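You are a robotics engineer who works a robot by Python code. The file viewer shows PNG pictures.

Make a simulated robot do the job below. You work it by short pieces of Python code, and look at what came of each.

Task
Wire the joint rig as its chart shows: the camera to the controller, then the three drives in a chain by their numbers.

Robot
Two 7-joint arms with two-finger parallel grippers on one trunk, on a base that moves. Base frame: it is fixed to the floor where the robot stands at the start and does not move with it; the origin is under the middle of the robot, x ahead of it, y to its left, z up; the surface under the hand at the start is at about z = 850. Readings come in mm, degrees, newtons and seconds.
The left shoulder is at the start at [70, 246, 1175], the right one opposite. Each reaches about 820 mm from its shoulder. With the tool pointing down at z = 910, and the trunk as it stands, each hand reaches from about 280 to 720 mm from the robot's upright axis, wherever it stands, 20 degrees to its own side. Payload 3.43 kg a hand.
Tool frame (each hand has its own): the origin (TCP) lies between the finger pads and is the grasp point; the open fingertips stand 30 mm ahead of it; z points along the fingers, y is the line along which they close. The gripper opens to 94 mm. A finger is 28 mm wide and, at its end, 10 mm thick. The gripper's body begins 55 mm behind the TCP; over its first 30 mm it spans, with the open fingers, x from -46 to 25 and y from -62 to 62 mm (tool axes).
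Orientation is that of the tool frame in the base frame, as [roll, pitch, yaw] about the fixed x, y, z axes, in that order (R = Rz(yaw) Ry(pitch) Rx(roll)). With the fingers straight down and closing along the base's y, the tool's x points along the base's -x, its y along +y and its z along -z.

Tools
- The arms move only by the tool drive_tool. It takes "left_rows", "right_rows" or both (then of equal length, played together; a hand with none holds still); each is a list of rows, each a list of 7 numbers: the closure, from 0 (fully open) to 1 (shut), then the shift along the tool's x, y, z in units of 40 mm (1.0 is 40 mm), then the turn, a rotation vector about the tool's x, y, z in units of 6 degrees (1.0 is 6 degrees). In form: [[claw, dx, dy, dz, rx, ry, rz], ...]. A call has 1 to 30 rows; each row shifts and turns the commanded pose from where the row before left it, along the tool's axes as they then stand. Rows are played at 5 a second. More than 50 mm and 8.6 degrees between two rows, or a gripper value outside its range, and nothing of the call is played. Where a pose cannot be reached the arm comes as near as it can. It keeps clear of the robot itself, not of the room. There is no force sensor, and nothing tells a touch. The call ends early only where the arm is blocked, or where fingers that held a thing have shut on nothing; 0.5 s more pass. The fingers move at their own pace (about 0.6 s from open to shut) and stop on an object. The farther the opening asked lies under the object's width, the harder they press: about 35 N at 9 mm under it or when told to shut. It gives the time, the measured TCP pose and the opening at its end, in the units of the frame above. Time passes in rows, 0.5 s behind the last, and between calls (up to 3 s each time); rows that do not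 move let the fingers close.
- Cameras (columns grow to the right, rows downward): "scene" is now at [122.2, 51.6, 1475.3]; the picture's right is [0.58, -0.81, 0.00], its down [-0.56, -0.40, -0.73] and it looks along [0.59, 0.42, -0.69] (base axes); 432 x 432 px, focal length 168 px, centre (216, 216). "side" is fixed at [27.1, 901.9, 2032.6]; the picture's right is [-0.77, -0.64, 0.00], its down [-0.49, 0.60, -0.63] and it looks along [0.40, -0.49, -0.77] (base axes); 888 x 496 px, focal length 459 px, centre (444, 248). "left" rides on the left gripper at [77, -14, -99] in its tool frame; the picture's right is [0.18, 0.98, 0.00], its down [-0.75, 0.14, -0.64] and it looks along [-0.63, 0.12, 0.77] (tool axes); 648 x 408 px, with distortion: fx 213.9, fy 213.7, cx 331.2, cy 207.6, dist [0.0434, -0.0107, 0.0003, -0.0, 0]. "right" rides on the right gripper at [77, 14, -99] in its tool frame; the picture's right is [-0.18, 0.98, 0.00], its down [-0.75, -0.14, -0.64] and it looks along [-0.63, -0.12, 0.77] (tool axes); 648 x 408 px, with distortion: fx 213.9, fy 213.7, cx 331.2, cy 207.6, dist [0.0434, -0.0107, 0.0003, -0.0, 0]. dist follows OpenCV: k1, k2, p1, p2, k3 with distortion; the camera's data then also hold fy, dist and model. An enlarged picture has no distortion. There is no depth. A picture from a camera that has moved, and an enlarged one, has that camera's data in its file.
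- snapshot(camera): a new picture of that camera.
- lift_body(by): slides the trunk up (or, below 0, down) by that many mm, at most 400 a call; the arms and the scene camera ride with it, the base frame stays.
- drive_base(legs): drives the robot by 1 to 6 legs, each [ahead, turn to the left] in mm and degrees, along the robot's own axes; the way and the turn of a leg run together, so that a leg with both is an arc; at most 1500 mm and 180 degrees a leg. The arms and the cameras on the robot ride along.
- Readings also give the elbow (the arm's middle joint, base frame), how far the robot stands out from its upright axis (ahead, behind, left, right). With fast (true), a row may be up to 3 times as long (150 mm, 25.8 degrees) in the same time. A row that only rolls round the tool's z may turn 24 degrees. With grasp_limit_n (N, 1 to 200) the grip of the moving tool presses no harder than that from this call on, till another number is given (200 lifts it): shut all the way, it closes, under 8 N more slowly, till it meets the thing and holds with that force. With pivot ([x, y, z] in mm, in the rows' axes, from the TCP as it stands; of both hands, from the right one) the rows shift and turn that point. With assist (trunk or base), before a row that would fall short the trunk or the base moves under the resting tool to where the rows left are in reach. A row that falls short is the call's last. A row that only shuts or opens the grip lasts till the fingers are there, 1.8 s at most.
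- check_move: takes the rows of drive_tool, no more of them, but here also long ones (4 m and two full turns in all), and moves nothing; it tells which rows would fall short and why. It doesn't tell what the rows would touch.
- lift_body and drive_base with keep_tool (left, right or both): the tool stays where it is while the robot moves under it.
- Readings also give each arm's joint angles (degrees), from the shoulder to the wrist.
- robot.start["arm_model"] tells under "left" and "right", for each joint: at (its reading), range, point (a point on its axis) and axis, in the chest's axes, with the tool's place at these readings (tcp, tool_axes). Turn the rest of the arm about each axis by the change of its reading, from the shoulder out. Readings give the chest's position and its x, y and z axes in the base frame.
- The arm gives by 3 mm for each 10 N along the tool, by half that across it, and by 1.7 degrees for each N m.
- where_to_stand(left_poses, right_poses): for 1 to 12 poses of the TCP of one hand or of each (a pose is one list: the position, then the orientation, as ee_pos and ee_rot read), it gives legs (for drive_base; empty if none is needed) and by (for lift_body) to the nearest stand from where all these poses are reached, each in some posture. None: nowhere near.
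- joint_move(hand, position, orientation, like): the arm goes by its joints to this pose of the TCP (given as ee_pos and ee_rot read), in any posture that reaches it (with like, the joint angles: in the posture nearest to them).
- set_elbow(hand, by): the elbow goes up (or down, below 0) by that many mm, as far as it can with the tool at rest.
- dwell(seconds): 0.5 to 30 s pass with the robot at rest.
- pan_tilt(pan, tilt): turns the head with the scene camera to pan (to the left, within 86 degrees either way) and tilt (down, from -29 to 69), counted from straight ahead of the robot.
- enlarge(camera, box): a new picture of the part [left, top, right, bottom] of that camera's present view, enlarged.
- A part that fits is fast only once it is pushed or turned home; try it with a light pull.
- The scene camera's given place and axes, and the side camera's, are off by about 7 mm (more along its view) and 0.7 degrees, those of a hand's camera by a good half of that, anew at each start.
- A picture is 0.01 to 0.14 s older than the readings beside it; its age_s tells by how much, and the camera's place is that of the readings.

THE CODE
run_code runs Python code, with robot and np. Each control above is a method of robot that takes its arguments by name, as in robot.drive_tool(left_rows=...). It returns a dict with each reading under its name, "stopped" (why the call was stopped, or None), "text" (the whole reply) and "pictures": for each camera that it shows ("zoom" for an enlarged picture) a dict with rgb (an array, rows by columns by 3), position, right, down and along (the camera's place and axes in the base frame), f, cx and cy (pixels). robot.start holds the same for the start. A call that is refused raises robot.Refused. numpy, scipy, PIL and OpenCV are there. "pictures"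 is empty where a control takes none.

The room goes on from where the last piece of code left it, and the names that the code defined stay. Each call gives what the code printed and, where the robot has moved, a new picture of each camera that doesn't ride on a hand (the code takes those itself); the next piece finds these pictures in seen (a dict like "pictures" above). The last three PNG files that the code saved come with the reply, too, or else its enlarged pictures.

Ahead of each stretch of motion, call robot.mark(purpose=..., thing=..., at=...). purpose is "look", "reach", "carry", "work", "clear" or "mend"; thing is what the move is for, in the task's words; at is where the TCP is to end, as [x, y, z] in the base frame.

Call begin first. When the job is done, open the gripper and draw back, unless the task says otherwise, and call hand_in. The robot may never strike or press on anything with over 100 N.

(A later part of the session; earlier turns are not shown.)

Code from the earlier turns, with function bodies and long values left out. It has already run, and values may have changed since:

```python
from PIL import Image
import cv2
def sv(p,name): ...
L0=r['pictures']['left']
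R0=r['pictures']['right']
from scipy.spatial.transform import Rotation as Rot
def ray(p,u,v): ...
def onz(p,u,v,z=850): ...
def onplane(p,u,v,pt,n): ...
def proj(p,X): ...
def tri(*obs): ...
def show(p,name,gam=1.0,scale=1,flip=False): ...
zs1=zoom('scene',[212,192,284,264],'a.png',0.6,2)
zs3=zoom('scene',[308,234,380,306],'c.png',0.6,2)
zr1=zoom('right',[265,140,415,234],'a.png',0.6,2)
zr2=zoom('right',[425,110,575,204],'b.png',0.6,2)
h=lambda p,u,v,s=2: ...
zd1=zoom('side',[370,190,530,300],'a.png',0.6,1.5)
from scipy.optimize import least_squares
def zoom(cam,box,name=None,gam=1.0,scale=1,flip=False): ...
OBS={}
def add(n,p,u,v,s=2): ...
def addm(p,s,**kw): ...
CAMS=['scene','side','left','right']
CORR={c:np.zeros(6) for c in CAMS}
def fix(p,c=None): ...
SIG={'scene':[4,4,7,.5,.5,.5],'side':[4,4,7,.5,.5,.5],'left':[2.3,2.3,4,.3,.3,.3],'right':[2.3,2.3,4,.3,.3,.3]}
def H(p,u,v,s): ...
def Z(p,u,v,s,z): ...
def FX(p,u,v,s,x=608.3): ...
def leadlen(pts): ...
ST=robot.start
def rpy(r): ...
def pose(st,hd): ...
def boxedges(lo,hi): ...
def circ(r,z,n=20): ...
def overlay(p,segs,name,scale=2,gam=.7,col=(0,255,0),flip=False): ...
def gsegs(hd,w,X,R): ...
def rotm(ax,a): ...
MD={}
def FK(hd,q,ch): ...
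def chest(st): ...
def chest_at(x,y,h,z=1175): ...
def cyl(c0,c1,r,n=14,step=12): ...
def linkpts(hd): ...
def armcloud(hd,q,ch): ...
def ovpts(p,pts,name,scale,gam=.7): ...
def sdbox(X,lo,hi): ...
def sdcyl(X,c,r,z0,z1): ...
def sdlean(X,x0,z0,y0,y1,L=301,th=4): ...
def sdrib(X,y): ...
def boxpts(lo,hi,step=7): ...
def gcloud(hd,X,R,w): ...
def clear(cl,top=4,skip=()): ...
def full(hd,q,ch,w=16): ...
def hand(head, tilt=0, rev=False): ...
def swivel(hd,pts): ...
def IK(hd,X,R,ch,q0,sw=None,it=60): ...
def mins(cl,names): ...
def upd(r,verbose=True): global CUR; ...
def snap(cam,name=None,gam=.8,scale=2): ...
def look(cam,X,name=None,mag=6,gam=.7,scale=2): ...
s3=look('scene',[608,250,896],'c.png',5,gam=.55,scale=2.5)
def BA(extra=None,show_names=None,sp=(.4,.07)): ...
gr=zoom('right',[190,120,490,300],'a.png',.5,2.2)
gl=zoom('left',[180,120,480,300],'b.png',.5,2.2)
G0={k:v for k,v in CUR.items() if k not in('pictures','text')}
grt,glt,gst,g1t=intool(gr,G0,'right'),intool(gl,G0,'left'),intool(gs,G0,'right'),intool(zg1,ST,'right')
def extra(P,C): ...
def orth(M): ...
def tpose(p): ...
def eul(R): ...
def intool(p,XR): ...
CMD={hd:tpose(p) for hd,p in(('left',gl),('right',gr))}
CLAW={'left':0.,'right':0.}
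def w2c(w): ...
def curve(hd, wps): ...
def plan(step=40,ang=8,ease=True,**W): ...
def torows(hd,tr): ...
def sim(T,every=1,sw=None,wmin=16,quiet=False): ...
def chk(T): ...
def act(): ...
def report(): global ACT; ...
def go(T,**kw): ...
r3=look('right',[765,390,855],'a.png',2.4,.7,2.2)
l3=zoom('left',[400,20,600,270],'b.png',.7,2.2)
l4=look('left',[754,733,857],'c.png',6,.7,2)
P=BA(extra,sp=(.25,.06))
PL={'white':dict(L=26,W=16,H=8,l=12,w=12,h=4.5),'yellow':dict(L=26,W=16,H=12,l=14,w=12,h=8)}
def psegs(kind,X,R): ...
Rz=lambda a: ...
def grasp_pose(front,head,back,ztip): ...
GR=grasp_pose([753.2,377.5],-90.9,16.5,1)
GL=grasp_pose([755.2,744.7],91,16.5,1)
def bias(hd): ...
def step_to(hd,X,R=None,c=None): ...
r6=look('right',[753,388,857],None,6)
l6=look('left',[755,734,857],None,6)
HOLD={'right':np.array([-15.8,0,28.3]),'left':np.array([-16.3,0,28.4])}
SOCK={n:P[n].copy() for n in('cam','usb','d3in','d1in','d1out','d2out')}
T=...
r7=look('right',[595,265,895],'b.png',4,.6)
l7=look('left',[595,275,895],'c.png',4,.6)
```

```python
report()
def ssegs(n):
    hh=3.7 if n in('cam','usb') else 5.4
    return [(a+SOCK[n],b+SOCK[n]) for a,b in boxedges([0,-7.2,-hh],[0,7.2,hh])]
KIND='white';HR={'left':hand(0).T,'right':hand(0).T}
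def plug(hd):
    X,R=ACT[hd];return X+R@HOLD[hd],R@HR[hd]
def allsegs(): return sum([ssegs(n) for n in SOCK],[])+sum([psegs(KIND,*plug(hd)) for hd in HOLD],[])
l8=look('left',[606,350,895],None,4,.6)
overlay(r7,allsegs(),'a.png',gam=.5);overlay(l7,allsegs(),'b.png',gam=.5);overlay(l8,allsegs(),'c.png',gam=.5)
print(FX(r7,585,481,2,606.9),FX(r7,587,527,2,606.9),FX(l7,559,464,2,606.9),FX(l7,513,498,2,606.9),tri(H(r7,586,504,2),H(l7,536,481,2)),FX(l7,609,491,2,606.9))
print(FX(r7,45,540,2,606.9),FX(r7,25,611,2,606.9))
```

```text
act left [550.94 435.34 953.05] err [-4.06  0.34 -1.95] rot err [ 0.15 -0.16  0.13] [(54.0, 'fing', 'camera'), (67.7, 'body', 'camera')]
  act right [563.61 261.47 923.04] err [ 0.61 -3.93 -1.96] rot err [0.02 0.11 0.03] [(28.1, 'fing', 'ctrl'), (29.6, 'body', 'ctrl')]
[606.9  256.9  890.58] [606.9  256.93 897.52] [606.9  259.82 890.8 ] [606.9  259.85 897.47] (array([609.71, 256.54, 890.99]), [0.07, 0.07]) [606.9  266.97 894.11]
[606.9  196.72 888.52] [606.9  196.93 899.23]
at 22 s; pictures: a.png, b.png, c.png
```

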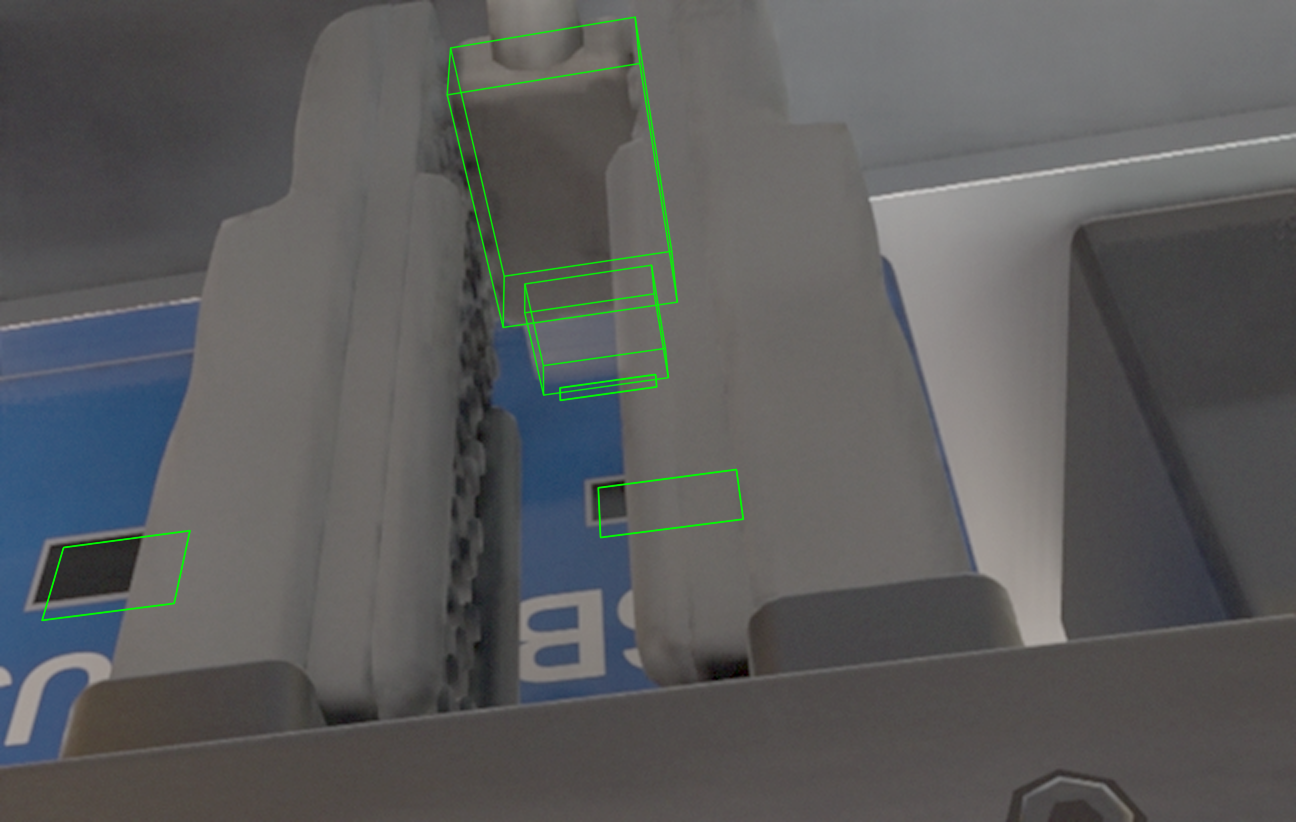

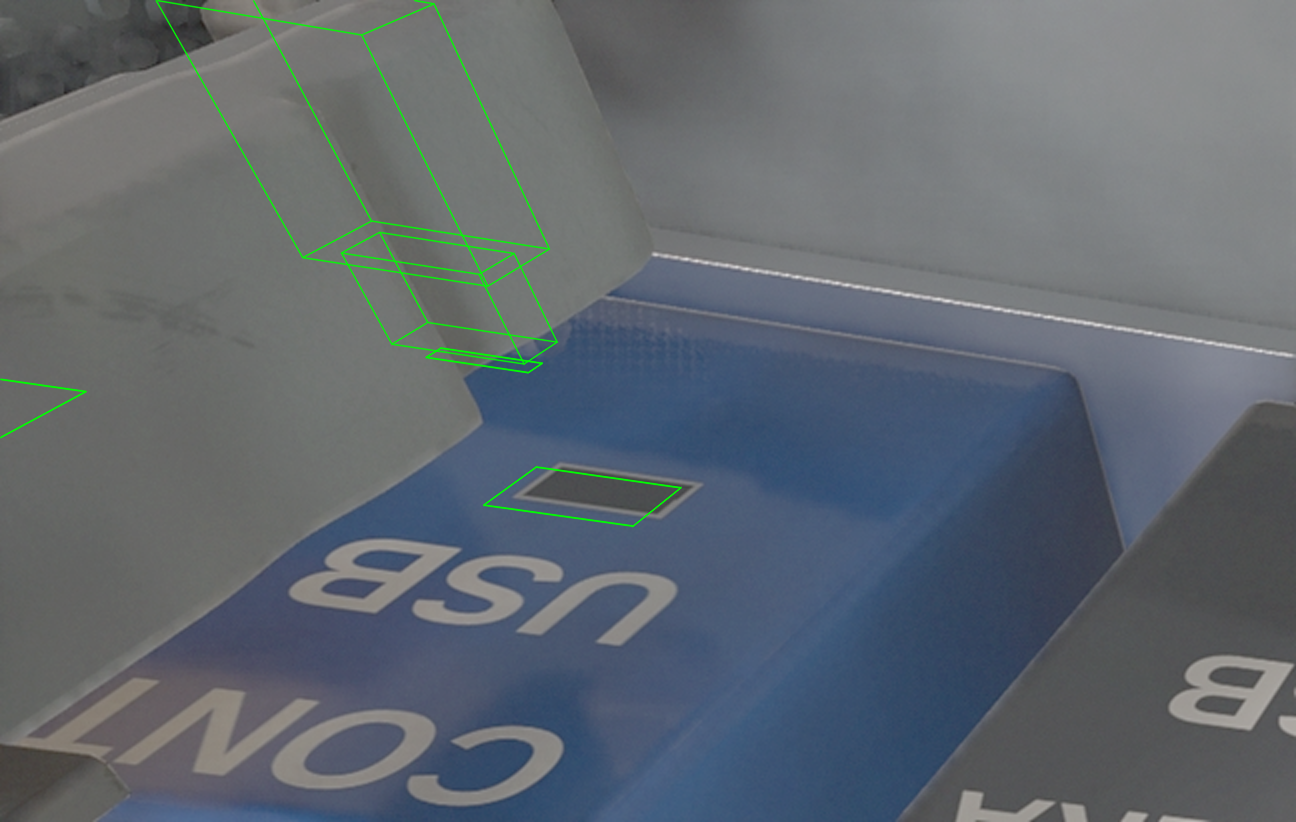

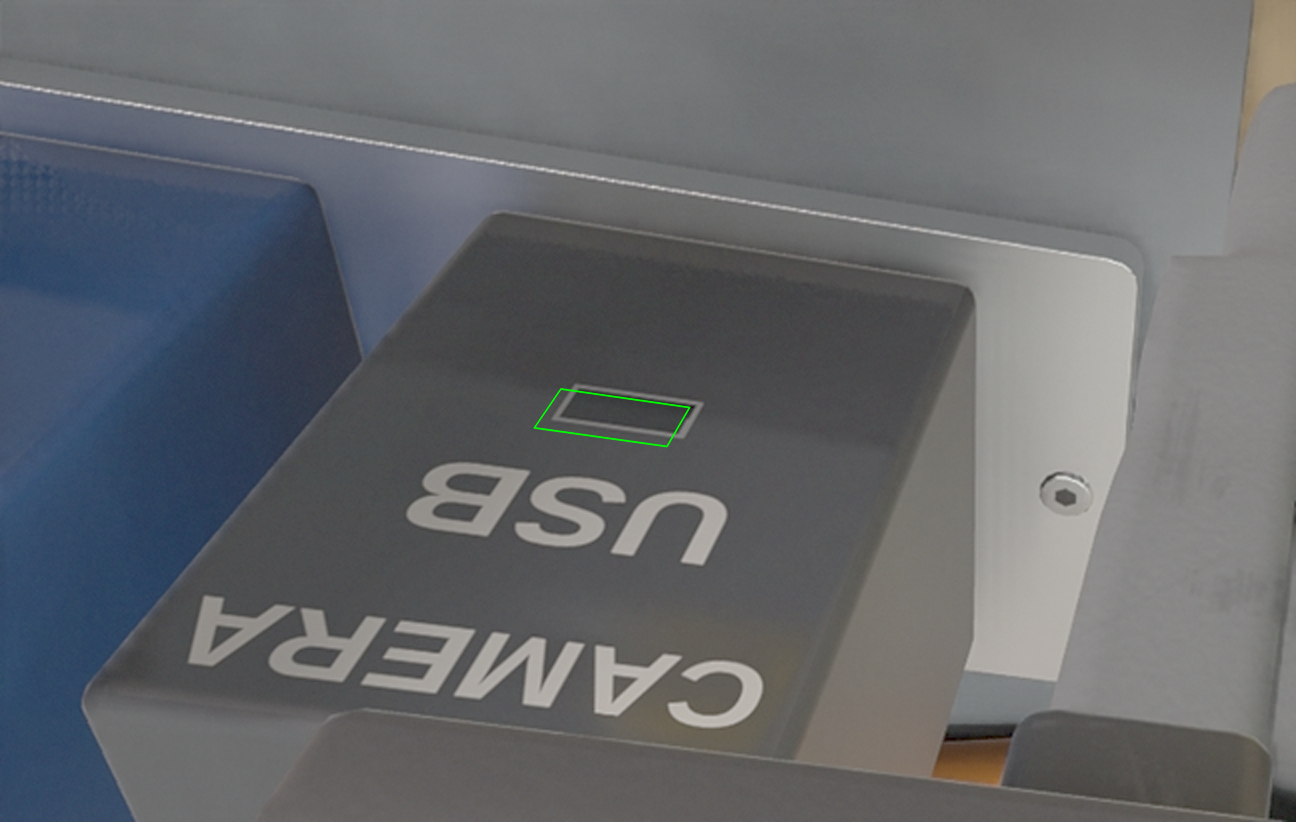

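```python
XF=606.8;RES=0.15
def rect(p,y,z,hw,hh,x=None):
    ys=y-np.arange(-round(hw/RES),round(hw/RES)+1)*RES;zs=z-np.arange(-round(hh/RES),round(hh/RES)+1)*RES
    Yg,Zg=np.meshgrid(ys,zs);X=np.stack([np.full(Yg.size,XF if x is None else x),Yg.ravel(),Zg.ravel()],1)
    q=fix(p);uv=proj(q,X)-.5;Hh,Ww=p['rgb'].shape[:2]
    ok=((uv>=0)&(uv<=[Ww-1,Hh-1])).all(1).mean()*(((X-q['position'])@q['along']).min()>5)
    g=p['rgb'][:,:,:2].astype(np.float32).mean(2)
    return cv2.remap(g,uv[:,0].reshape(Yg.shape).astype(np.float32),uv[:,1].reshape(Yg.shape).astype(np.float32),cv2.INTER_CUBIC,borderMode=cv2.BORDER_REPLICATE),ok
def hp(g): return cv2.GaussianBlur(g,(0,0),1.5)-cv2.GaussianBlur(g,(0,0),8)
SOCK['d3out']=P['d3out'].copy();SOCK['d2in'][1]=-137.8
LM={}
for n,S_ in SOCK.items():
    hh=3.4 if n in('cam','usb') else 5.3;hw=7.2;a,b=9,hh+1.8
    Yg,Zg=np.meshgrid(np.arange(-round(a/RES),round(a/RES)+1)*RES,np.arange(-round(b/RES),round(b/RES)+1)*RES)
    d=np.maximum(abs(Yg)-hw,abs(Zg)-hh);t=np.where(d>0,40,np.where(d>-.7,100,20)).astype(np.float32)
    LM[n]=dict(y=S_[1],z=895.5,hw=a,hh=b,t=hp(cv2.GaussianBlur(t,(0,0),1.5)))
def mklm(n,p,y,z,hw,hh):
    g,ok=rect(p,y,z,hw+3,hh+3);k=round(3/RES);LM[n]=dict(y=y,z=z,hw=hw,hh=hh,t=hp(g)[k:-k,k:-k]);return ok
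for n,p in(('d3in',zr1),('d3out',zr1),('d1in',zr1),('d1out',zr1),('d2in',zs3),('d2out',zs3),('cam',zr2),('usb',zr2),('bus',s3)):
    mklm('L'+n,p,SOCK[n][1],912,10 if n.endswith('in') else 15,7)
mklm('N3',zr1,90.5,937,10,13);mklm('N1',zr1,-34.2,937,10,13);mklm('N2',zs3,-158.8,937,10,13)
mklm('Ca',zr2,361,933,13,6);mklm('Cb',zr2,334,933,13,6);mklm('Ka',zr2,272,933,14,7);mklm('Kb',zs1,238,933,14,7);mklm('Kc',s3,200,933,14,7)
def match(p,n,S=5):
    L=LM[n];g,ok=rect(p,L['y'],L['z'],L['hw']+S,L['hh']+S)
    if ok<.93: return None
    m=cv2.matchTemplate(hp(g),L['t'],cv2.TM_CCOEFF_NORMED);i,j=np.unravel_index(m.argmax(),m.shape)
    if i in(0,m.shape[0]-1) or j in(0,m.shape[1]-1): return None
    sp=lambda a,b,c:.5*(a-c)/(a-2*b+c)
    dz=-(i+sp(*m[i-1:i+2,j])-(m.shape[0]-1)/2)*RES;dy=-(j+sp(*m[i,j-1:j+2])-(m.shape[1]-1)/2)*RES
    return float(m[i,j]),dy,dz,proj(fix(p),[XF,L['y']+dy,L['z']+dz])[0]
for nm in('zs1','zs2','zs3','zr1','zr2','zl2','zd1','s1','s3'):
    p=globals()[nm];out=[]
    for n in LM:
        m=match(p,n)
        if m and m[0]>.72:
            OBS[n]=[o for o in OBS.get(n,[]) if o[0] is not p]+[(p,*m[3])];out.append('%s %.2f %.1f %.1f'%(n,*m[:3]))
    print(nm,out)
def scan(cam,thr=.72):
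    p=snap(cam);Hh,Ww=p['rgb'].shape[:2];out=[];q=fix(p);zs=[]
    for n,L in LM.items():
        X=np.array([XF,L['y'],L['z']]);u,v=proj(q,X)[0];D=X-q['position']
        if D@q['along']<.35*np.linalg.norm(D) or D[0]<.2*np.linalg.norm(D) or not(8<u<Ww-8 and 8<v<(275 if cam in MD else Hh-8)): continue
        z=next((z for z in zs if rect(z,L['y'],L['z'],L['hw']+5,L['hh']+5)[1]>.999),None)
        if z is None: z=look(cam,X,None,5);zs.append(z)
        m=match(z,n)
        if m and m[0]>thr: OBS.setdefault(n,[]).append((z,*m[3]));out.append('%s %.2f %.1f %.1f'%(n,*m[:3]))
    print(cam,out);return p
pr=scan('right');pl=scan('left')
add('scr1',l8,1066,496,2)
l9=look('left',[595,600,865],'a.png',4)
mont=np.zeros((1000,1300),np.uint8)
for i,(n,L) in enumerate(LM.items()):
    t=np.clip(128+L['t']*3,0,255).astype(np.uint8);y0,x0=(i//6)*195,(i%6)*215;mont[y0:y0+t.shape[0],x0:x0+t.shape[1]]=t
Image.fromarray(mont).save('b.png')
l10=look('left',[550,262,897],'c.png',6,.5)
```

```text
zs1 ['cam 0.84 -0.9 0.3', 'usb 0.86 -0.7 0.3', 'd3in 0.87 -0.5 0.1', 'Ld3in 0.98 -0.5 -1.3', 'Lcam 0.97 0.2 -1.6', 'Lusb 0.97 -0.0 -1.5', 'N3 0.97 -0.5 -1.3', 'Ca 0.97 0.3 -1.6', 'Cb 0.98 0.2 -1.6', 'Ka 0.97 0.1 -1.5', 'Kb 1.00 -0.0 -0.0']
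zs2 ['d3in 0.87 -0.5 0.1', 'd1in 0.89 -0.4 0.1', 'd1out 0.90 -0.3 0.0', 'd3out 0.88 -0.3 0.1', 'Ld3in 0.98 -0.5 -1.3', 'Ld3out 0.98 -0.6 -1.3', 'Ld1in 0.98 -0.9 -1.2', 'Ld1out 0.97 -1.0 -1.2', 'N3 0.97 -0.5 -1.3', 'N1 0.97 -0.9 -1.2']
zs3 ['d1out 0.90 -0.3 0.0', 'd2out 0.90 -0.6 -0.0', 'd2in 0.90 -0.7 -0.0', 'Ld1out 0.97 -1.0 -1.2', 'Ld2in 1.00 -0.0 0.0', 'Ld2out 1.00 -0.0 -0.0', 'N1 0.97 -0.9 -1.2', 'N2 1.00 0.0 0.0']
zr1 ['d3in 0.86 0.1 1.3', 'd1in 0.84 0.4 1.1', 'd1out 0.84 0.6 1.0', 'd3out 0.86 0.3 1.2', 'Ld3in 1.00 0.0 0.0', 'Ld3out 1.00 0.0 0.0', 'Ld1in 1.00 -0.0 0.0', 'Ld1out 1.00 0.0 0.0', 'N3 1.00 -0.0 -0.0', 'N1 1.00 -0.0 0.0']
zr2 ['cam 0.90 -0.7 1.7', 'usb 0.89 -0.4 1.6', 'Lcam 1.00 -0.0 -0.0', 'Lusb 1.00 -0.0 -0.0', 'Ca 1.00 0.0 0.0', 'Cb 1.00 -0.0 -0.0', 'Ka 1.00 0.0 0.0', 'Kb 0.97 0.0 1.5']
zl2 ['d3in 0.96 -0.2 -0.2', 'd1in 0.95 -0.5 -0.3', 'd1out 0.95 -0.5 -0.4', 'Ld3in 0.98 0.3 -1.7', 'Ld1in 0.98 -0.4 -1.6', 'Ld1out 0.96 -0.7 -1.6', 'N3 0.96 0.3 -1.7', 'N1 0.96 -0.5 -1.6']
zd1 ['cam 0.79 0.4 0.3', 'Ld3in 0.92 0.3 -1.2', 'Ld3out 0.90 -0.1 -1.4', 'Ld1in 0.92 -0.8 -1.2', 'Ld1out 0.90 -1.2 -1.4', 'Lcam 0.95 2.1 -1.3', 'Lusb 0.95 1.5 -1.3', 'Lbus 0.95 -0.9 -0.4', 'N3 0.90 0.2 -1.2', 'N1 0.86 -0.9 -1.3', 'Ca 0.90 2.3 -1.2', 'Cb 0.92 2.1 -1.2', 'Ka 0.94 1.6 -1.2', 'Kb 0.93 1.5 0.2', 'Kc 0.94 -0.9 -0.3']
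s1 ['cam 0.89 0.8 0.5', 'Lcam 0.98 2.3 -1.2', 'Ca 0.96 2.5 -1.2', 'Cb 0.97 2.4 -1.1']
s3 ['usb 0.89 0.9 0.5', 'bus 0.89 0.1 0.5', 'Lusb 0.98 2.1 -1.0', 'Lbus 1.00 0.0 0.0', 'Cb 0.97 2.4 -1.1', 'Ka 0.98 2.2 -1.0', 'Kb 0.97 2.2 0.5', 'Kc 1.00 -0.0 -0.0']
right ['cam 0.95 -1.2 -1.4', 'd3in 0.98 -2.0 -1.8', 'd1in 0.98 -3.1 -1.9', 'd1out 0.98 -3.5 -2.0', 'bus 0.75 -2.3 -1.6', 'd3out 0.99 -2.3 -1.8', 'Ld3in 0.97 -1.4 -3.1', 'Ld3out 0.96 -1.7 -3.1', 'Ld1in 0.97 -2.6 -3.0', 'Lcam 0.95 -0.1 -3.3', 'Lbus 0.73 -2.6 -2.3', 'Ca 0.86 -0.1 -3.3']
left ['cam 0.97 1.2 -1.3', 'usb 0.97 1.5 -1.5', 'Lcam 0.94 2.7 -3.3', 'Lusb 0.94 2.8 -3.3', 'Ca 0.95 2.8 -3.5', 'Cb 0.94 2.8 -3.5', 'Ka 0.95 2.9 -3.5']
at 22 s; pictures: a.png, b.png, c.png
```

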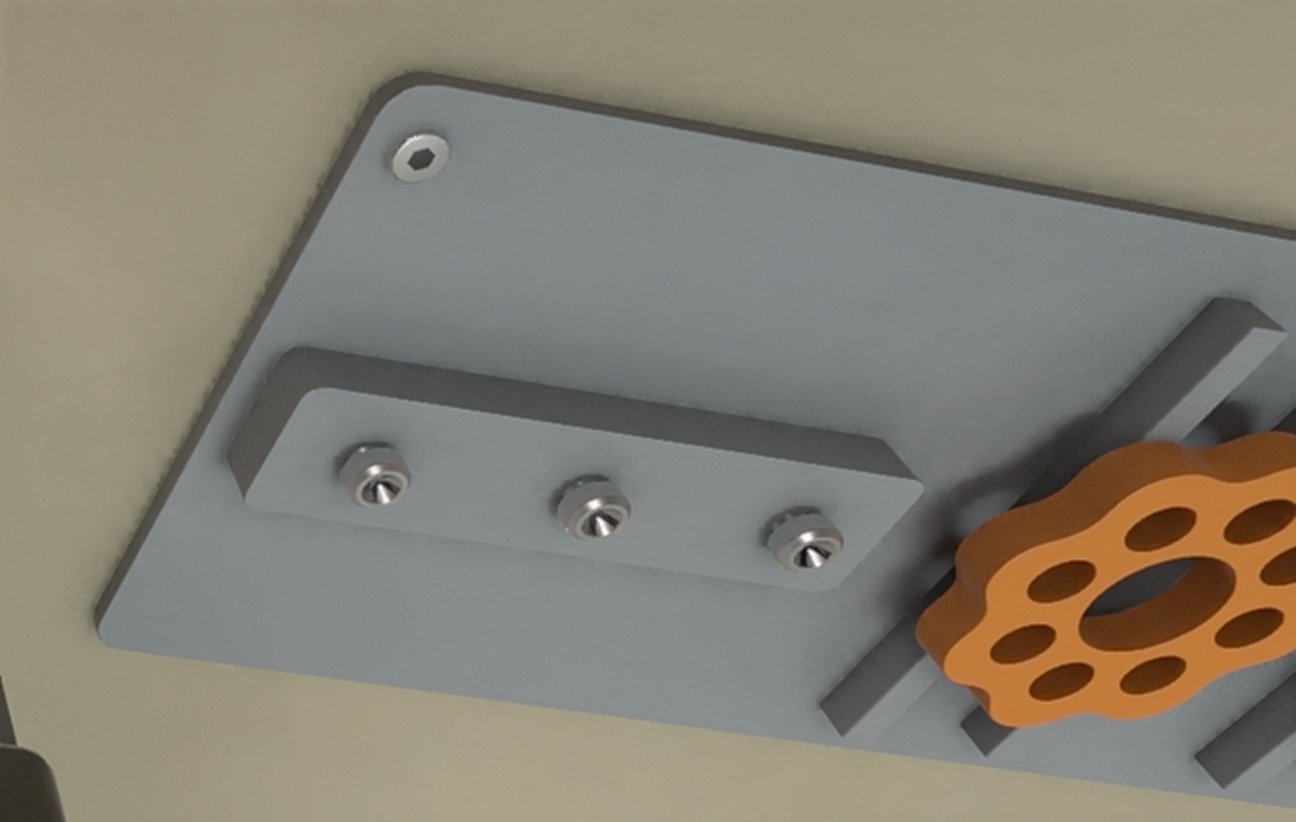

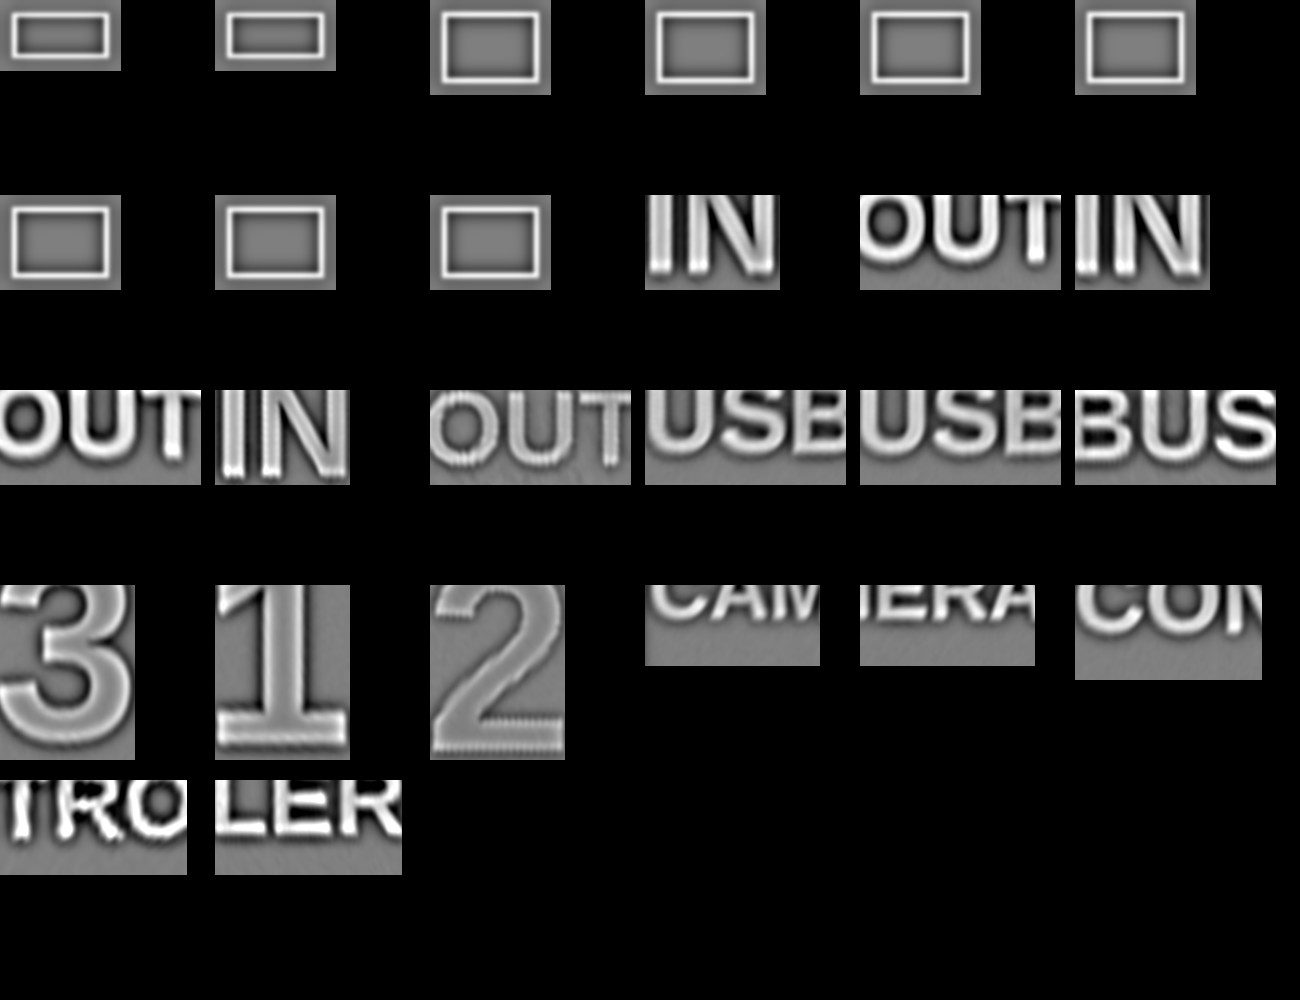

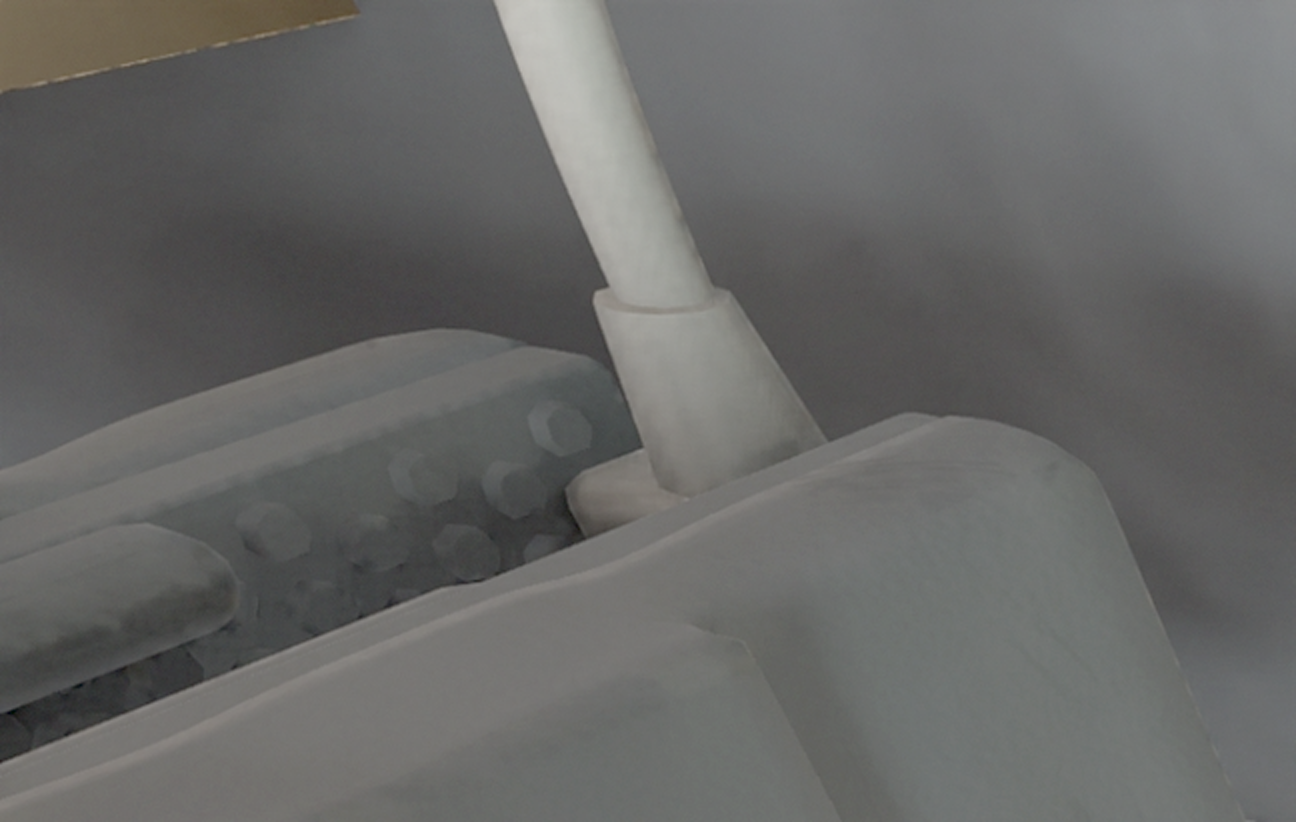

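```python
addm(l9,2,pscr=(421,158),p1=(380,486),p2=(599,521),p3=(812,552))
for n in('bus','Lbus'): OBS[n]=OBS[n][:-1]
key=lambda p:(p['cam'],)+tuple(np.round(p['position'],1))+tuple(np.round(p['along'],3))
VIEW={};RIGID={key(grt),key(glt),key(zd1)}
def fix(p,c=None):
    c=CORR[p['cam']]+VIEW.get(key(p),0) if c is None else c
    M=np.stack([p['right'],p['down'],p['along']],1)
    q=dict(p); q['position']=np.array(p['position'])+M@c[:3]
    q['right'],q['down'],q['along']=(M@Rot.from_rotvec(np.radians(c[3:6])).as_matrix()).T
    return q
def BA(show_names=(),sp=(.8,.07),quiet=False):
    global XF,P
    names=[n for n in OBS if len({key(o[0]) for o in OBS[n]})>=2 or (n in LM and OBS[n])]
    views=sorted({key(o[0]) for n in names for o in OBS[n]});vi={k:i for i,k in enumerate(views)}
    N=len(names);o2=24+3*N
    X0=np.concatenate([CORR[c] for c in CAMS]+[[XF,LM[n]['y'],LM[n]['z']] if n in LM else P[n] if n in P else tri(*[(fix(p),u,v) for p,u,v in OBS[n]])[0] for n in names]+[VIEW.get(k,np.zeros(6)) for k in views])
    rows=[(i,p,u,v) for i,n in enumerate(names) for p,u,v in OBS[n]]
    pi=np.array([r[0] for r in rows]);ci=np.array([CAMS.index(r[1]['cam']) for r in rows]);wi=np.array([vi[key(r[1])] for r in rows])
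    Ms=np.array([np.stack([r[1]['right'],r[1]['down'],r[1]['along']],1) for r in rows]);Os=np.array([r[1]['position'] for r in rows])
    fs=np.array([r[1]['f'] for r in rows]);uv=np.array([[r[2]-r[1]['cx'],r[3]-r[1]['cy']] for r in rows]);so=np.array([.4 if names[r[0]] in LM else .7 for r in rows])[:,None]
    sg=np.array([SIG[c] for c in CAMS]);sv_=np.array([np.array([sp[0]]*3+[sp[1]]*3)*(.03 if k in RIGID else 1) for k in views])
    lm=[i for i,n in enumerate(names) if n in LM];sk=[i for i,n in enumerate(names) if n in SOCK]
    def err(x):
        C=x[:24].reshape(4,6);Pp=x[24:o2].reshape(-1,3);V=x[o2:].reshape(-1,6);c=C[ci]+V[wi]
        Y=np.einsum('nij,ni->nj',Ms,Pp[pi]-Os)-c[:,:3];w=np.radians(c[:,3:]);k=np.cross(w,Y);Y=Y-k+.5*np.cross(w,k)
        return Y[:,:2]/Y[:,2:]*fs[:,None]-uv,C,Pp,V
    def res(x):
        e,C,Pp,V=err(x);e=(e/so).ravel();e=np.sign(e)*np.sqrt(8*(np.sqrt(1+e*e/4)-1))
        return np.concatenate([(C/sg).ravel(),(V/sv_).ravel(),e,extra(dict(zip(names,Pp)),None),(Pp[lm,0]-Pp[lm,0].mean())/.15,(Pp[sk,2]-Pp[sk,2].mean())/.1])
    x=X0.copy()
    for it in range(8):
        r0=res(x);J=np.empty((len(r0),len(x)))
        for k in range(len(x)): x[k]+=1e-4;J[:,k]=(res(x)-r0)/1e-4;x[k]-=1e-4
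        Hs=J.T@J;dx=-np.linalg.solve(Hs,J.T@r0);x+=dx
        if np.abs(dx).max()<.01:break
    e,C,Pp,V=err(x);sd=np.sqrt(np.diag(np.linalg.inv(Hs)))
    print('cost',round((res(x)**2).sum(),1),'dof',len(r0)-len(x),'view rms',V.std(0))
    for i,c in enumerate(CAMS): CORR[c]=C[i].copy()
    for k in views: VIEW[k]=V[vi[k]].copy()
    if not quiet:
        for r,ee in zip(rows,e):
            if np.linalg.norm(ee)>1.7: print('  res',names[r[0]],r[1]['cam'],ee)
        for i,c in enumerate(CAMS): print(c,CORR[c],sd[6*i:6*i+6])
    P=dict(zip(names,Pp));XF=Pp[lm,0].mean()
    for i,n in enumerate(names):
        if n in LM: LM[n]['y'],LM[n]['z']=Pp[i,1:]
        if n in SOCK: SOCK[n]=Pp[i].copy()
        if n in show_names: print(n,Pp[i],sd[24+3*i:27+3*i])
BA(list(SOCK)+['tscr','tcorner','scr1','pscr','ftA','s1','ym1','ym2'])
def tposec(p): return tpose(fix(p,VIEW.get(key(p),np.zeros(6))))
for p in(R0,L0,gr,gl,r3,l3,pr,pl): print(p['cam'],tpose(p)[0],tposec(p)[0]-tpose(p)[0])
ACT={'right':tposec(pr),'left':tposec(pl)}
r10=look('right',[555,262,897],None,5,.5)
overlay(r10,allsegs(),'a.png',gam=.5);overlay(l10,allsegs(),'b.png',gam=.5);overlay(r7,allsegs(),'c.png',gam=.5)
```

```text
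cost 502.8 dof 328 view rms [0.35 0.46 0.46 0.03 0.03 0.02]
  res cam left [-3.49 -0.03]
  res usb left [-5.79 -0.24]
  res scr1 left [-1.78 -0.19]
  res Lcam left [-4.38 -0.03]
  res Lusb left [-7.86 -0.16]
  res Ca right [ 1.88 -0.16]
  res Ca left [-4.67  0.42]
  res Cb left [-5.51  0.14]
  res Ka left [-8.83  0.03]
scene [-3.25  0.32 -0.55 -0.07 -0.19  0.13] [0.9  1.16 1.2  0.09 0.08 0.06]
side [ 0.49  1.79 -3.3   0.56 -0.11 -0.06] [1.91 2.   1.55 0.08 0.07 0.05]
left [ 1.7  -1.01 -2.99  0.06  0.16 -0.23] [0.14 0.77 1.06 0.08 0.05 0.04]
right [-2.69  0.81 -1.48 -0.22 -0.62 -0.13] [0.13 0.77 1.06 0.09 0.05 0.04]
cam [607.71 347.13 894.61] [0.46 0.35 1.33]
usb [607.76 265.07 894.65] [0.46 0.38 1.33]
tscr [881.6  394.47 850.15] [0.84 0.49 1.55]
d3in [607.7  110.98 894.61] [0.46 0.46 1.33]
d3out [607.7   68.96 894.61] [0.47 0.5  1.33]
d1in [607.73 -14.11 894.62] [0.47 0.59 1.34]
d1out [607.74 -56.16 894.63] [0.47 0.63 1.34]
d2in [ 607.86 -139.25  894.61] [0.48 0.75 1.34]
d2out [ 607.88 -181.29  894.61] [0.48 0.8  1.34]
scr1 [643.71 392.24 857.48] [0.52 0.38 1.37]
pscr [568.13 553.18 854.71] [0.45 0.36 1.35]
tcorner [316.96 410.87 848.8 ] [0.59 0.51 1.52]
bus [607.84 204.89 894.61] [0.48 0.46 1.34]
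s1 [ 24.82 -39.32 -64.  ] [0.44 0.19 1.23]
ftA [ 13.68 -48.08  30.34] [0.2  0.23 1.17]
ym1 [796.62 357.22 860.4 ] [0.65 0.59 1.62]
ym2 [808.67 357.39 859.38] [0.68 0.61 1.65]
right [ 486.2    53.44 1148.72] [-0.5  -0.64 -0.92]
left [ 335.79  481.81 1138.34] [-0.2  -0.04 -0.08]
right [ 646.63  524.49 1148.27] [ 0.8  -0.65 -0.42]
left [ 508.05  957.54 1137.33] [-0.93 -0.21 -0.17]
right [752.31 391.98 984.6 ] [0.79 1.08 0.33]
left [752.23 731.05 983.71] [-0.69  0.11  0.54]
right [563.61 261.47 923.04] [ 0.95  0.6  -0.05]
left [550.94 435.34 953.05] [ 0.09 -0.45  1.05]
at 22 s; pictures: a.png, b.png, c.png
```

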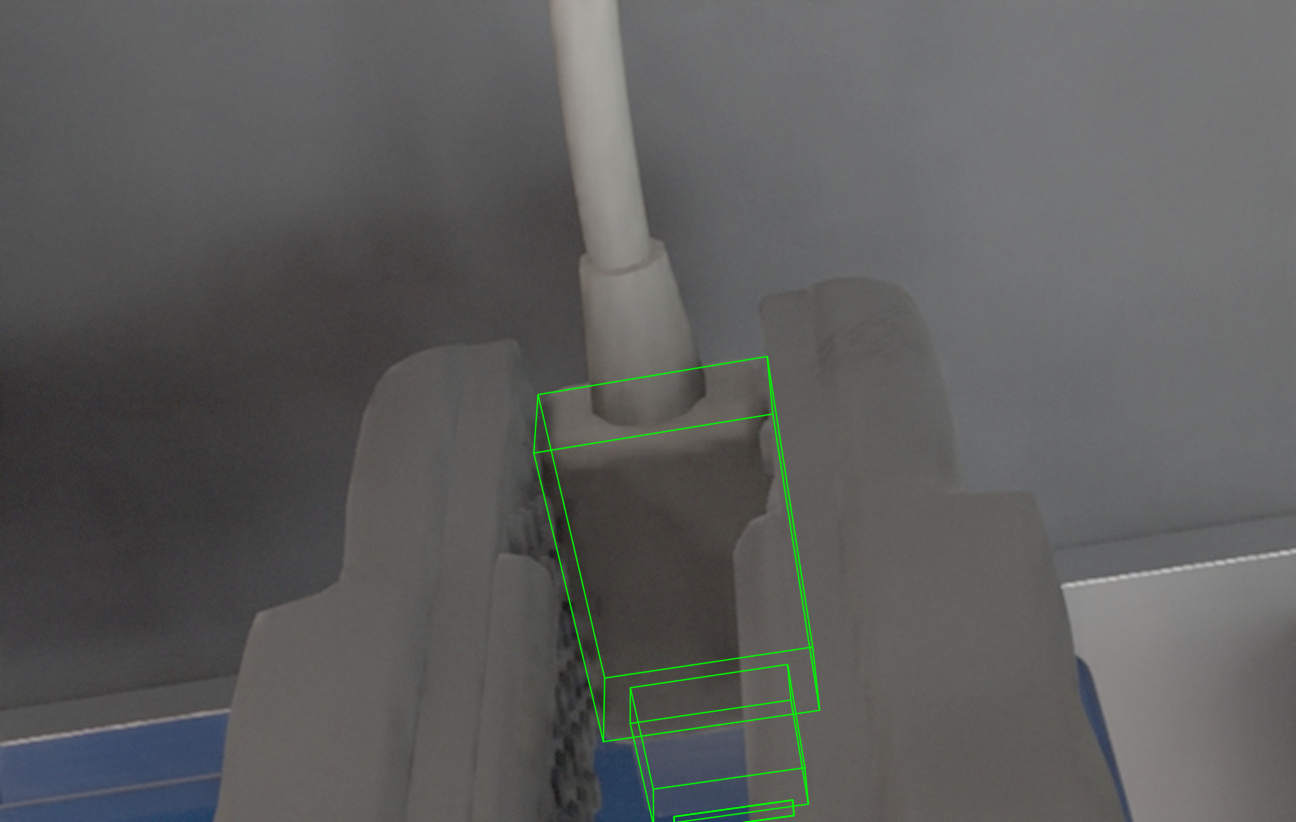

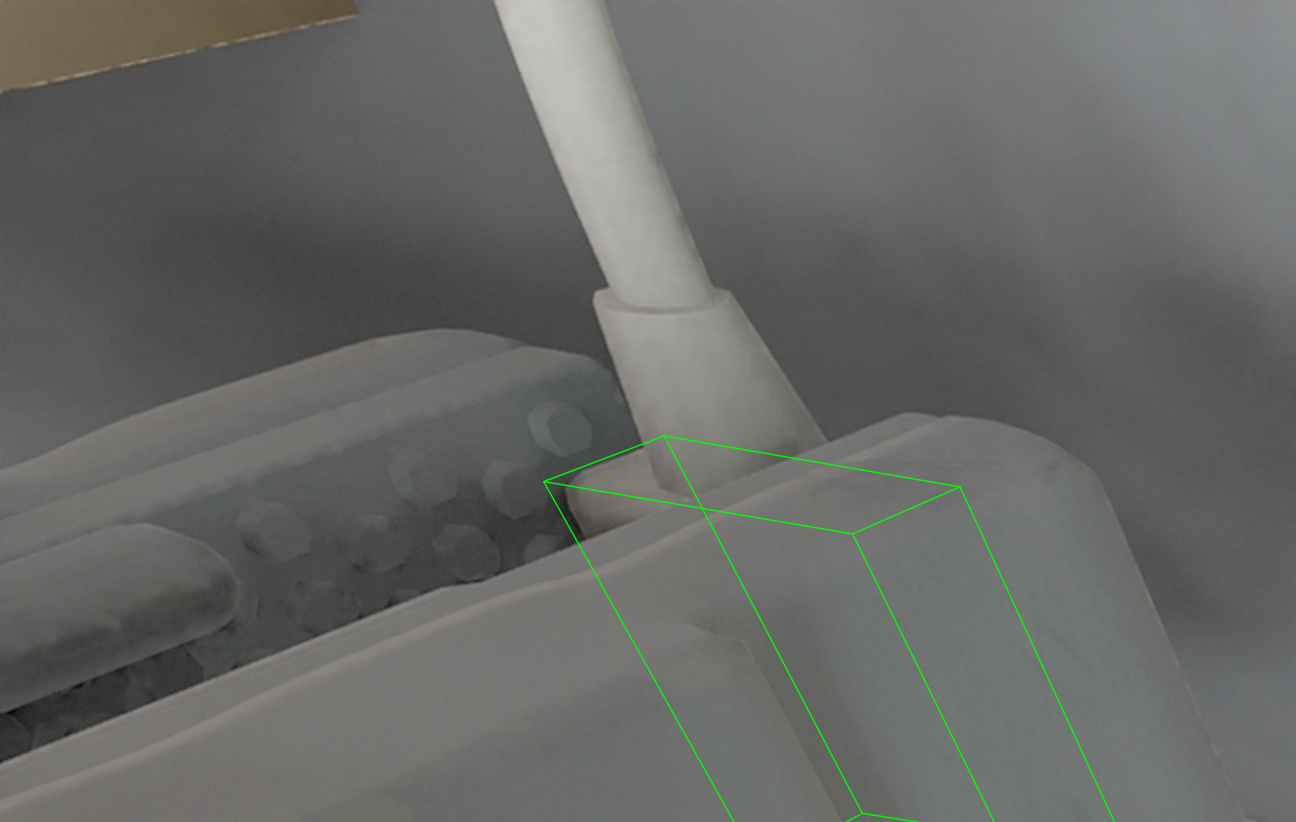

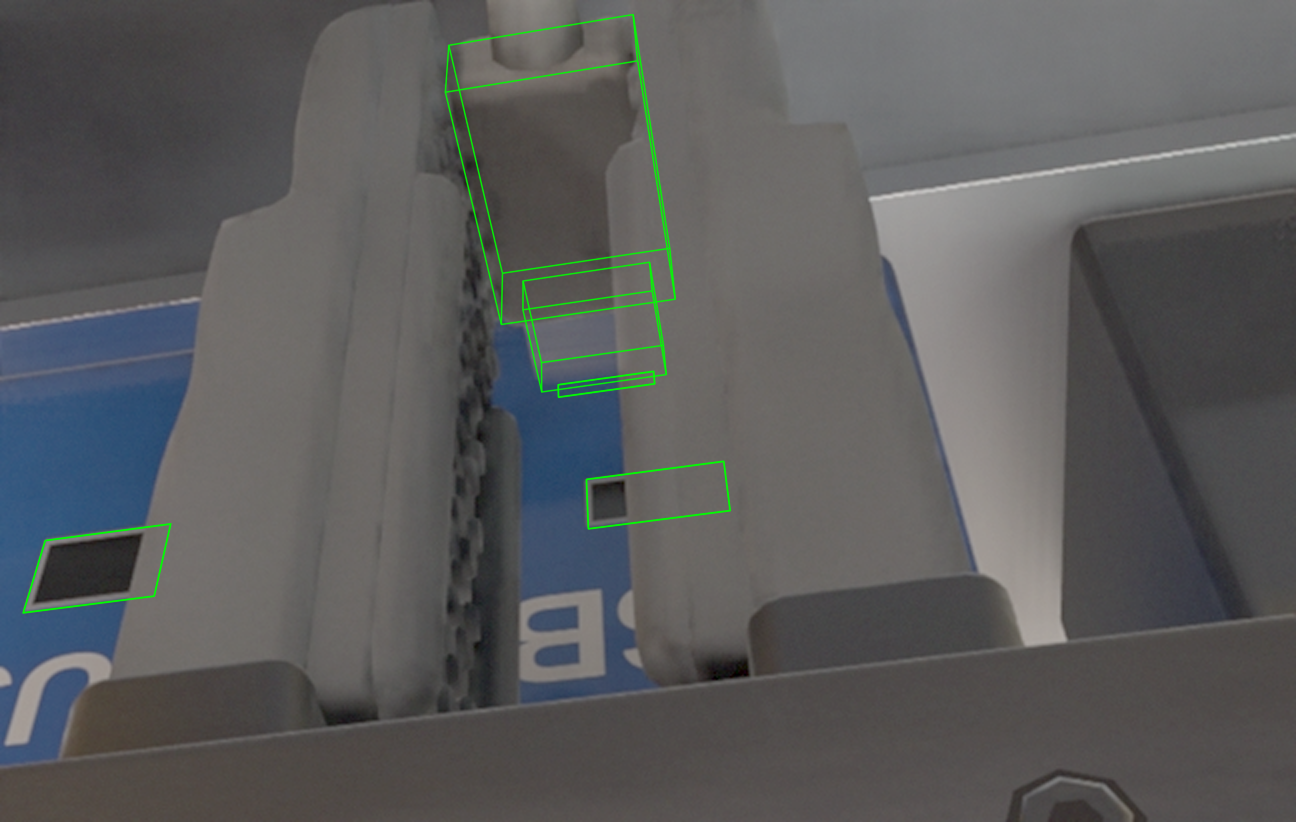

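```python
def viewres(p0):
    ob=[(n,p,u,v) for n in OBS for p,u,v in OBS[n] if key(p)==key(p0) and n in P]
    f=lambda c:np.concatenate([proj(fix(p,CORR[p['cam']]+c),P[n])[0]-[u,v] for n,p,u,v in ob])
    s=least_squares(f,np.zeros(6));print(s.x,VIEW[key(p0)])
    for o,e,e0 in zip(ob,s.fun.reshape(-1,2),f(VIEW[key(p0)]).reshape(-1,2)): print(o[0],e,e0,o[1]['f'],o[1]['cx'],o[1]['cy'],o[1]['rgb'].shape,np.round(o[2:]))
viewres(pl);viewres(pr)
```

```text
[-0.72  0.45 -1.58 -0.05 -0.02 -0.05] [-0.5   0.74 -0.8   0.03  0.02 -0.02]
cam [0.52 0.14] [-3.49 -0.03] 1073.2 856.7 258.1 (411, 648, 3) [329. 201.]
usb [0.91 0.1 ] [-5.79 -0.24] 1104.3 1376.1 332.5 (411, 648, 3) [338. 202.]
scr1 [ 0.12 -0.4 ] [-1.78 -0.19] 862.8 738.7 251.7 (411, 648, 3) [533. 248.]
pscr [0.03 0.18] [-0.16 -0.44] 864.8 -203.4 215.6 (411, 648, 3) [211.  79.]
p1 [-0.15  0.25] [-0.26  0.21] 864.8 -203.4 215.6 (411, 648, 3) [190. 243.]
p2 [ 0.13 -0.42] [ 0.31 -0.46] 864.8 -203.4 215.6 (411, 648, 3) [300. 261.]
p3 [-0.16 -0.07] [ 0.27 -0.12] 864.8 -203.4 215.6 (411, 648, 3) [406. 276.]
Lcam [-0.08  0.  ] [-4.38 -0.03] 1073.2 856.7 258.1 (411, 648, 3) [307. 252.]
Lusb [-0.48  0.04] [-7.86 -0.17] 1104.3 1376.1 332.5 (411, 648, 3) [282. 254.]
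Ca [-0.27  0.15] [-4.67  0.42] 1074.3 857.0 103.4 (411, 648, 3) [344. 191.]
Cb [-0.01 -0.09] [-5.51  0.14] 1091.3 1049.6 124.8 (411, 648, 3) [350. 191.]
Ka [-0.43 -0.07] [-8.83  0.03] 1109.9 1521.3 180.7 (411, 648, 3) [364. 191.]
[ 0.6  -0.12  0.48 -0.25  0.1   0.  ] [ 0.64  0.48  0.56 -0.05  0.06 -0.03]
cam [-0.02 -0.02] [1.08 0.22] 1088.0 -310.2 216.0 (411, 648, 3) [317. 201.]
d3in [0.   0.01] [0.15 0.14] 1081.6 1064.3 33.3 (411, 648, 3) [314. 197.]
d3out [ 0.06 -0.04] [0.17 0.06] 1081.6 1064.3 33.3 (411, 648, 3) [112. 224.]
d1in [-0.    0.01] [0.1  0.05] 1103.3 1645.4 -46.1 (411, 648, 3) [297. 197.]
d1out [-0.04  0.06] [0.09 0.06] 1103.3 1645.4 -46.1 (411, 648, 3) [120. 220.]
Ld3in [-0.08  0.06] [-0.17  0.04] 1081.6 1064.3 33.3 (411, 648, 3) [269. 264.]
Lcam [0.03 0.  ] [1.31 0.07] 1088.0 -310.2 216.0 (411, 648, 3) [369. 265.]
Ca [-0.    0.01] [ 1.88 -0.16] 1100.0 -571.3 33.4 (411, 648, 3) [310. 183.]
Ld3out [ 0.03 -0.02] [-0.14 -0.06] 1090.2 1342.3 -70.2 (411, 648, 3) [325. 189.]
Ld1in [ 0.02 -0.08] [-0.2  -0.18] 1103.3 1645.4 -46.1 (411, 648, 3) [220. 265.]
at 22 s; pictures: none, as the robot has not moved
```

```python
def BA(show_names=(),sp=(.8,.08),quiet=False):
    global XF,P
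    names=[n for n in OBS if len({key(o[0]) for o in OBS[n]})>=2 or (n in LM and OBS[n])]
    views=sorted({key(o[0]) for n in names for o in OBS[n]});vi={k:i for i,k in enumerate(views)}
    N=len(names);o2=24+3*N
    X0=np.concatenate([CORR[c] for c in CAMS]+[[XF,LM[n]['y'],LM[n]['z']] if n in LM else P[n] if n in P else tri(*[(fix(p),u,v) for p,u,v in OBS[n]])[0] for n in names]+[VIEW.get(k,np.zeros(6)) for k in views])
    rows=[(i,p,u,v) for i,n in enumerate(names) for p,u,v in OBS[n]]
    pi=np.array([r[0] for r in rows]);ci=np.array([CAMS.index(r[1]['cam']) for r in rows]);wi=np.array([vi[key(r[1])] for r in rows])
    Ms=np.array([np.stack([r[1]['right'],r[1]['down'],r[1]['along']],1) for r in rows]);Os=np.array([r[1]['position'] for r in rows])
    fs=np.array([r[1]['f'] for r in rows]);uv=np.array([[r[2]-r[1]['cx'],r[3]-r[1]['cy']] for r in rows]);so=np.array([.3 if names[r[0]] in LM else .7 for r in rows])[:,None]
    sg=np.array([SIG[c] for c in CAMS]);sv_=np.array([np.array([sp[0]]*3+[sp[1]]*3)*(.03 if k in RIGID else 1) for k in views])
    lm=[i for i,n in enumerate(names) if n in LM];sk=[i for i,n in enumerate(names) if n in SOCK];wt=np.ones((len(rows),1))
    def err(x):
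        C=x[:24].reshape(4,6);Pp=x[24:o2].reshape(-1,3);V=x[o2:].reshape(-1,6);c=C[ci]+V[wi]
        Y=np.einsum('nij,ni->nj',Ms,Pp[pi]-Os)-c[:,:3];w=np.radians(c[:,3:]);k=np.cross(w,Y);Y=Y-k+.5*np.cross(w,k)
        return Y[:,:2]/Y[:,2:]*fs[:,None]-uv,C,Pp,V
    def res(x):
        e,C,Pp,V=err(x)
        return np.concatenate([(C/sg).ravel(),(V/sv_).ravel(),(e/so*wt).ravel(),extra(dict(zip(names,Pp)),None),(Pp[lm,0]-Pp[lm,0].mean())/.1,(Pp[sk,2]-Pp[sk,2].mean())/.1])
    x=X0.copy()
    for it in range(8):
        r0=res(x);J=np.empty((len(r0),len(x)))
        for k in range(len(x)): x[k]+=1e-4;J[:,k]=(res(x)-r0)/1e-4;x[k]-=1e-4
        Hs=J.T@J;dx=-np.linalg.solve(Hs,J.T@r0);x+=dx
        wt[:,0]=np.sqrt(np.minimum(1,2.5/np.maximum(1e-6,np.linalg.norm(err(x)[0]/so,axis=1))))
        if np.abs(dx).max()<.02:break
    e,C,Pp,V=err(x);sd=np.sqrt(np.diag(np.linalg.inv(Hs)))
    print('cost',round((res(x)**2).sum(),1),'dof',len(r0)-len(x),'view rms',V.std(0),it)
    for i,c in enumerate(CAMS): CORR[c]=C[i].copy()
    for k in views: VIEW[k]=V[vi[k]].copy()
    for r,ee in zip(rows,e):
        if np.linalg.norm(ee)>1.7: print('  res',names[r[0]],r[1]['cam'],ee)
    if not quiet:
        for i,c in enumerate(CAMS): print(c,CORR[c],sd[6*i:6*i+6])
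    P=dict(zip(names,Pp));XF=Pp[lm,0].mean()
    for i,n in enumerate(names):
        if n in LM: LM[n]['y'],LM[n]['z']=Pp[i,1:]
        if n in SOCK: SOCK[n]=Pp[i].copy()
        if n in show_names: print(n,Pp[i],sd[24+3*i:27+3*i])
BA(list(SOCK)+['tscr','tcorner','scr1','pscr','ftA','s1','ym1','ym2'])
for p,st in((R0,ST),(L0,ST),(gr,G0),(gl,G0),(r3,r3['st']),(l4,l4['st']),(r7,r7['st']),(l7,l7['st'])): print(p['cam'],tpose(p)[0],tposec(p)[0]-tpose(p)[0],np.array(st[p['cam']+'_ee_pos'])-tpose(p)[0])
ACT={'right':tposec(pr),'left':tposec(pl)}
X,e=tri(H(r10,622,256,2),H(l10,662,298,2));print('relief end',ACT['right'][1].T@(X-ACT['right'][0]),e)
overlay(r10,allsegs(),'a.png',gam=.5);overlay(l10,allsegs(),'b.png',gam=.5)
r11=look('right',plug('left')[0]-[20,0,0],None,4);overlay(r11,allsegs(),'c.png',gam=.5)
```

```text
cost 156.7 dof 328 view rms [0.41 0.5  0.54 0.04 0.04 0.03] 2
scene [-3.78  0.66 -0.93 -0.01 -0.15  0.1 ] [0.86 1.15 1.2  0.09 0.08 0.06]
side [ 1.16  3.57 -3.54  0.65 -0.15 -0.03] [1.8  1.9  1.55 0.07 0.07 0.05]
left [ 1.77 -1.16 -3.47 -0.05  0.15 -0.25] [0.14 0.77 1.05 0.08 0.05 0.04]
right [-2.78  0.66 -1.96 -0.33 -0.6  -0.11] [0.13 0.77 1.05 0.08 0.05 0.04]
cam [607.93 347.12 895.01] [0.45 0.33 1.32]
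usb [607.95 265.03 895.04] [0.45 0.37 1.32]
tscr [882.1  394.43 850.67] [0.83 0.48 1.53]
d3in [607.95 110.91 895.01] [0.45 0.46 1.32]
d3out [607.95  68.86 895.  ] [0.45 0.5  1.33]
d1in [607.99 -14.25 895.01] [0.46 0.58 1.33]
d1out [608.01 -56.33 895.01] [0.46 0.63 1.33]
d2in [ 608.1  -139.47  894.99] [0.46 0.74 1.33]
d2out [ 608.11 -181.54  895.  ] [0.46 0.79 1.33]
scr1 [644.06 392.14 857.87] [0.52 0.37 1.37]
pscr [568.33 553.19 855.06] [0.45 0.37 1.34]
tcorner [317.13 410.95 849.14] [0.59 0.5  1.51]
bus [608.08 204.86 894.99] [0.46 0.43 1.33]
s1 [ 25.15 -39.34 -64.36] [0.43 0.19 1.23]
ftA [ 13.73 -48.17  30.19] [0.2  0.23 1.17]
ym1 [797.06 357.18 860.95] [0.65 0.58 1.6 ]
ym2 [809.11 357.35 859.95] [0.68 0.6  1.63]
right [ 486.2    53.44 1148.72] [-0.6  -0.62 -0.98] [-0.3  -0.34 -0.92]
left [ 335.79  481.81 1138.34] [-0.28  0.06 -0.49] [-0.09 -0.71 -1.54]
right [ 646.63  524.49 1148.27] [ 0.73 -0.63 -0.26] [1.27 0.31 0.03]
left [ 508.05  957.54 1137.33] [-0.98 -0.24 -0.35] [-0.35 -1.14  0.17]
right [752.31 391.98 984.6 ] [1.12 1.09 0.45] [ 1.09  1.32 -1.3 ]
left [752.23 731.05 983.71] [-0.71  0.15  0.49] [ 1.27 -1.55  1.29]
right [563.61 261.47 923.04] [ 1.2   0.64 -0.06] [-0.01  0.13 -0.54]
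left [550.94 435.34 953.05] [-0.05 -0.82  1.52] [ 0.26 -0.04 -0.05]
relief end [20.02  0.07 26.86] [0.06, 0.06]
at 22 s; pictures: a.png, b.png, c.png
```

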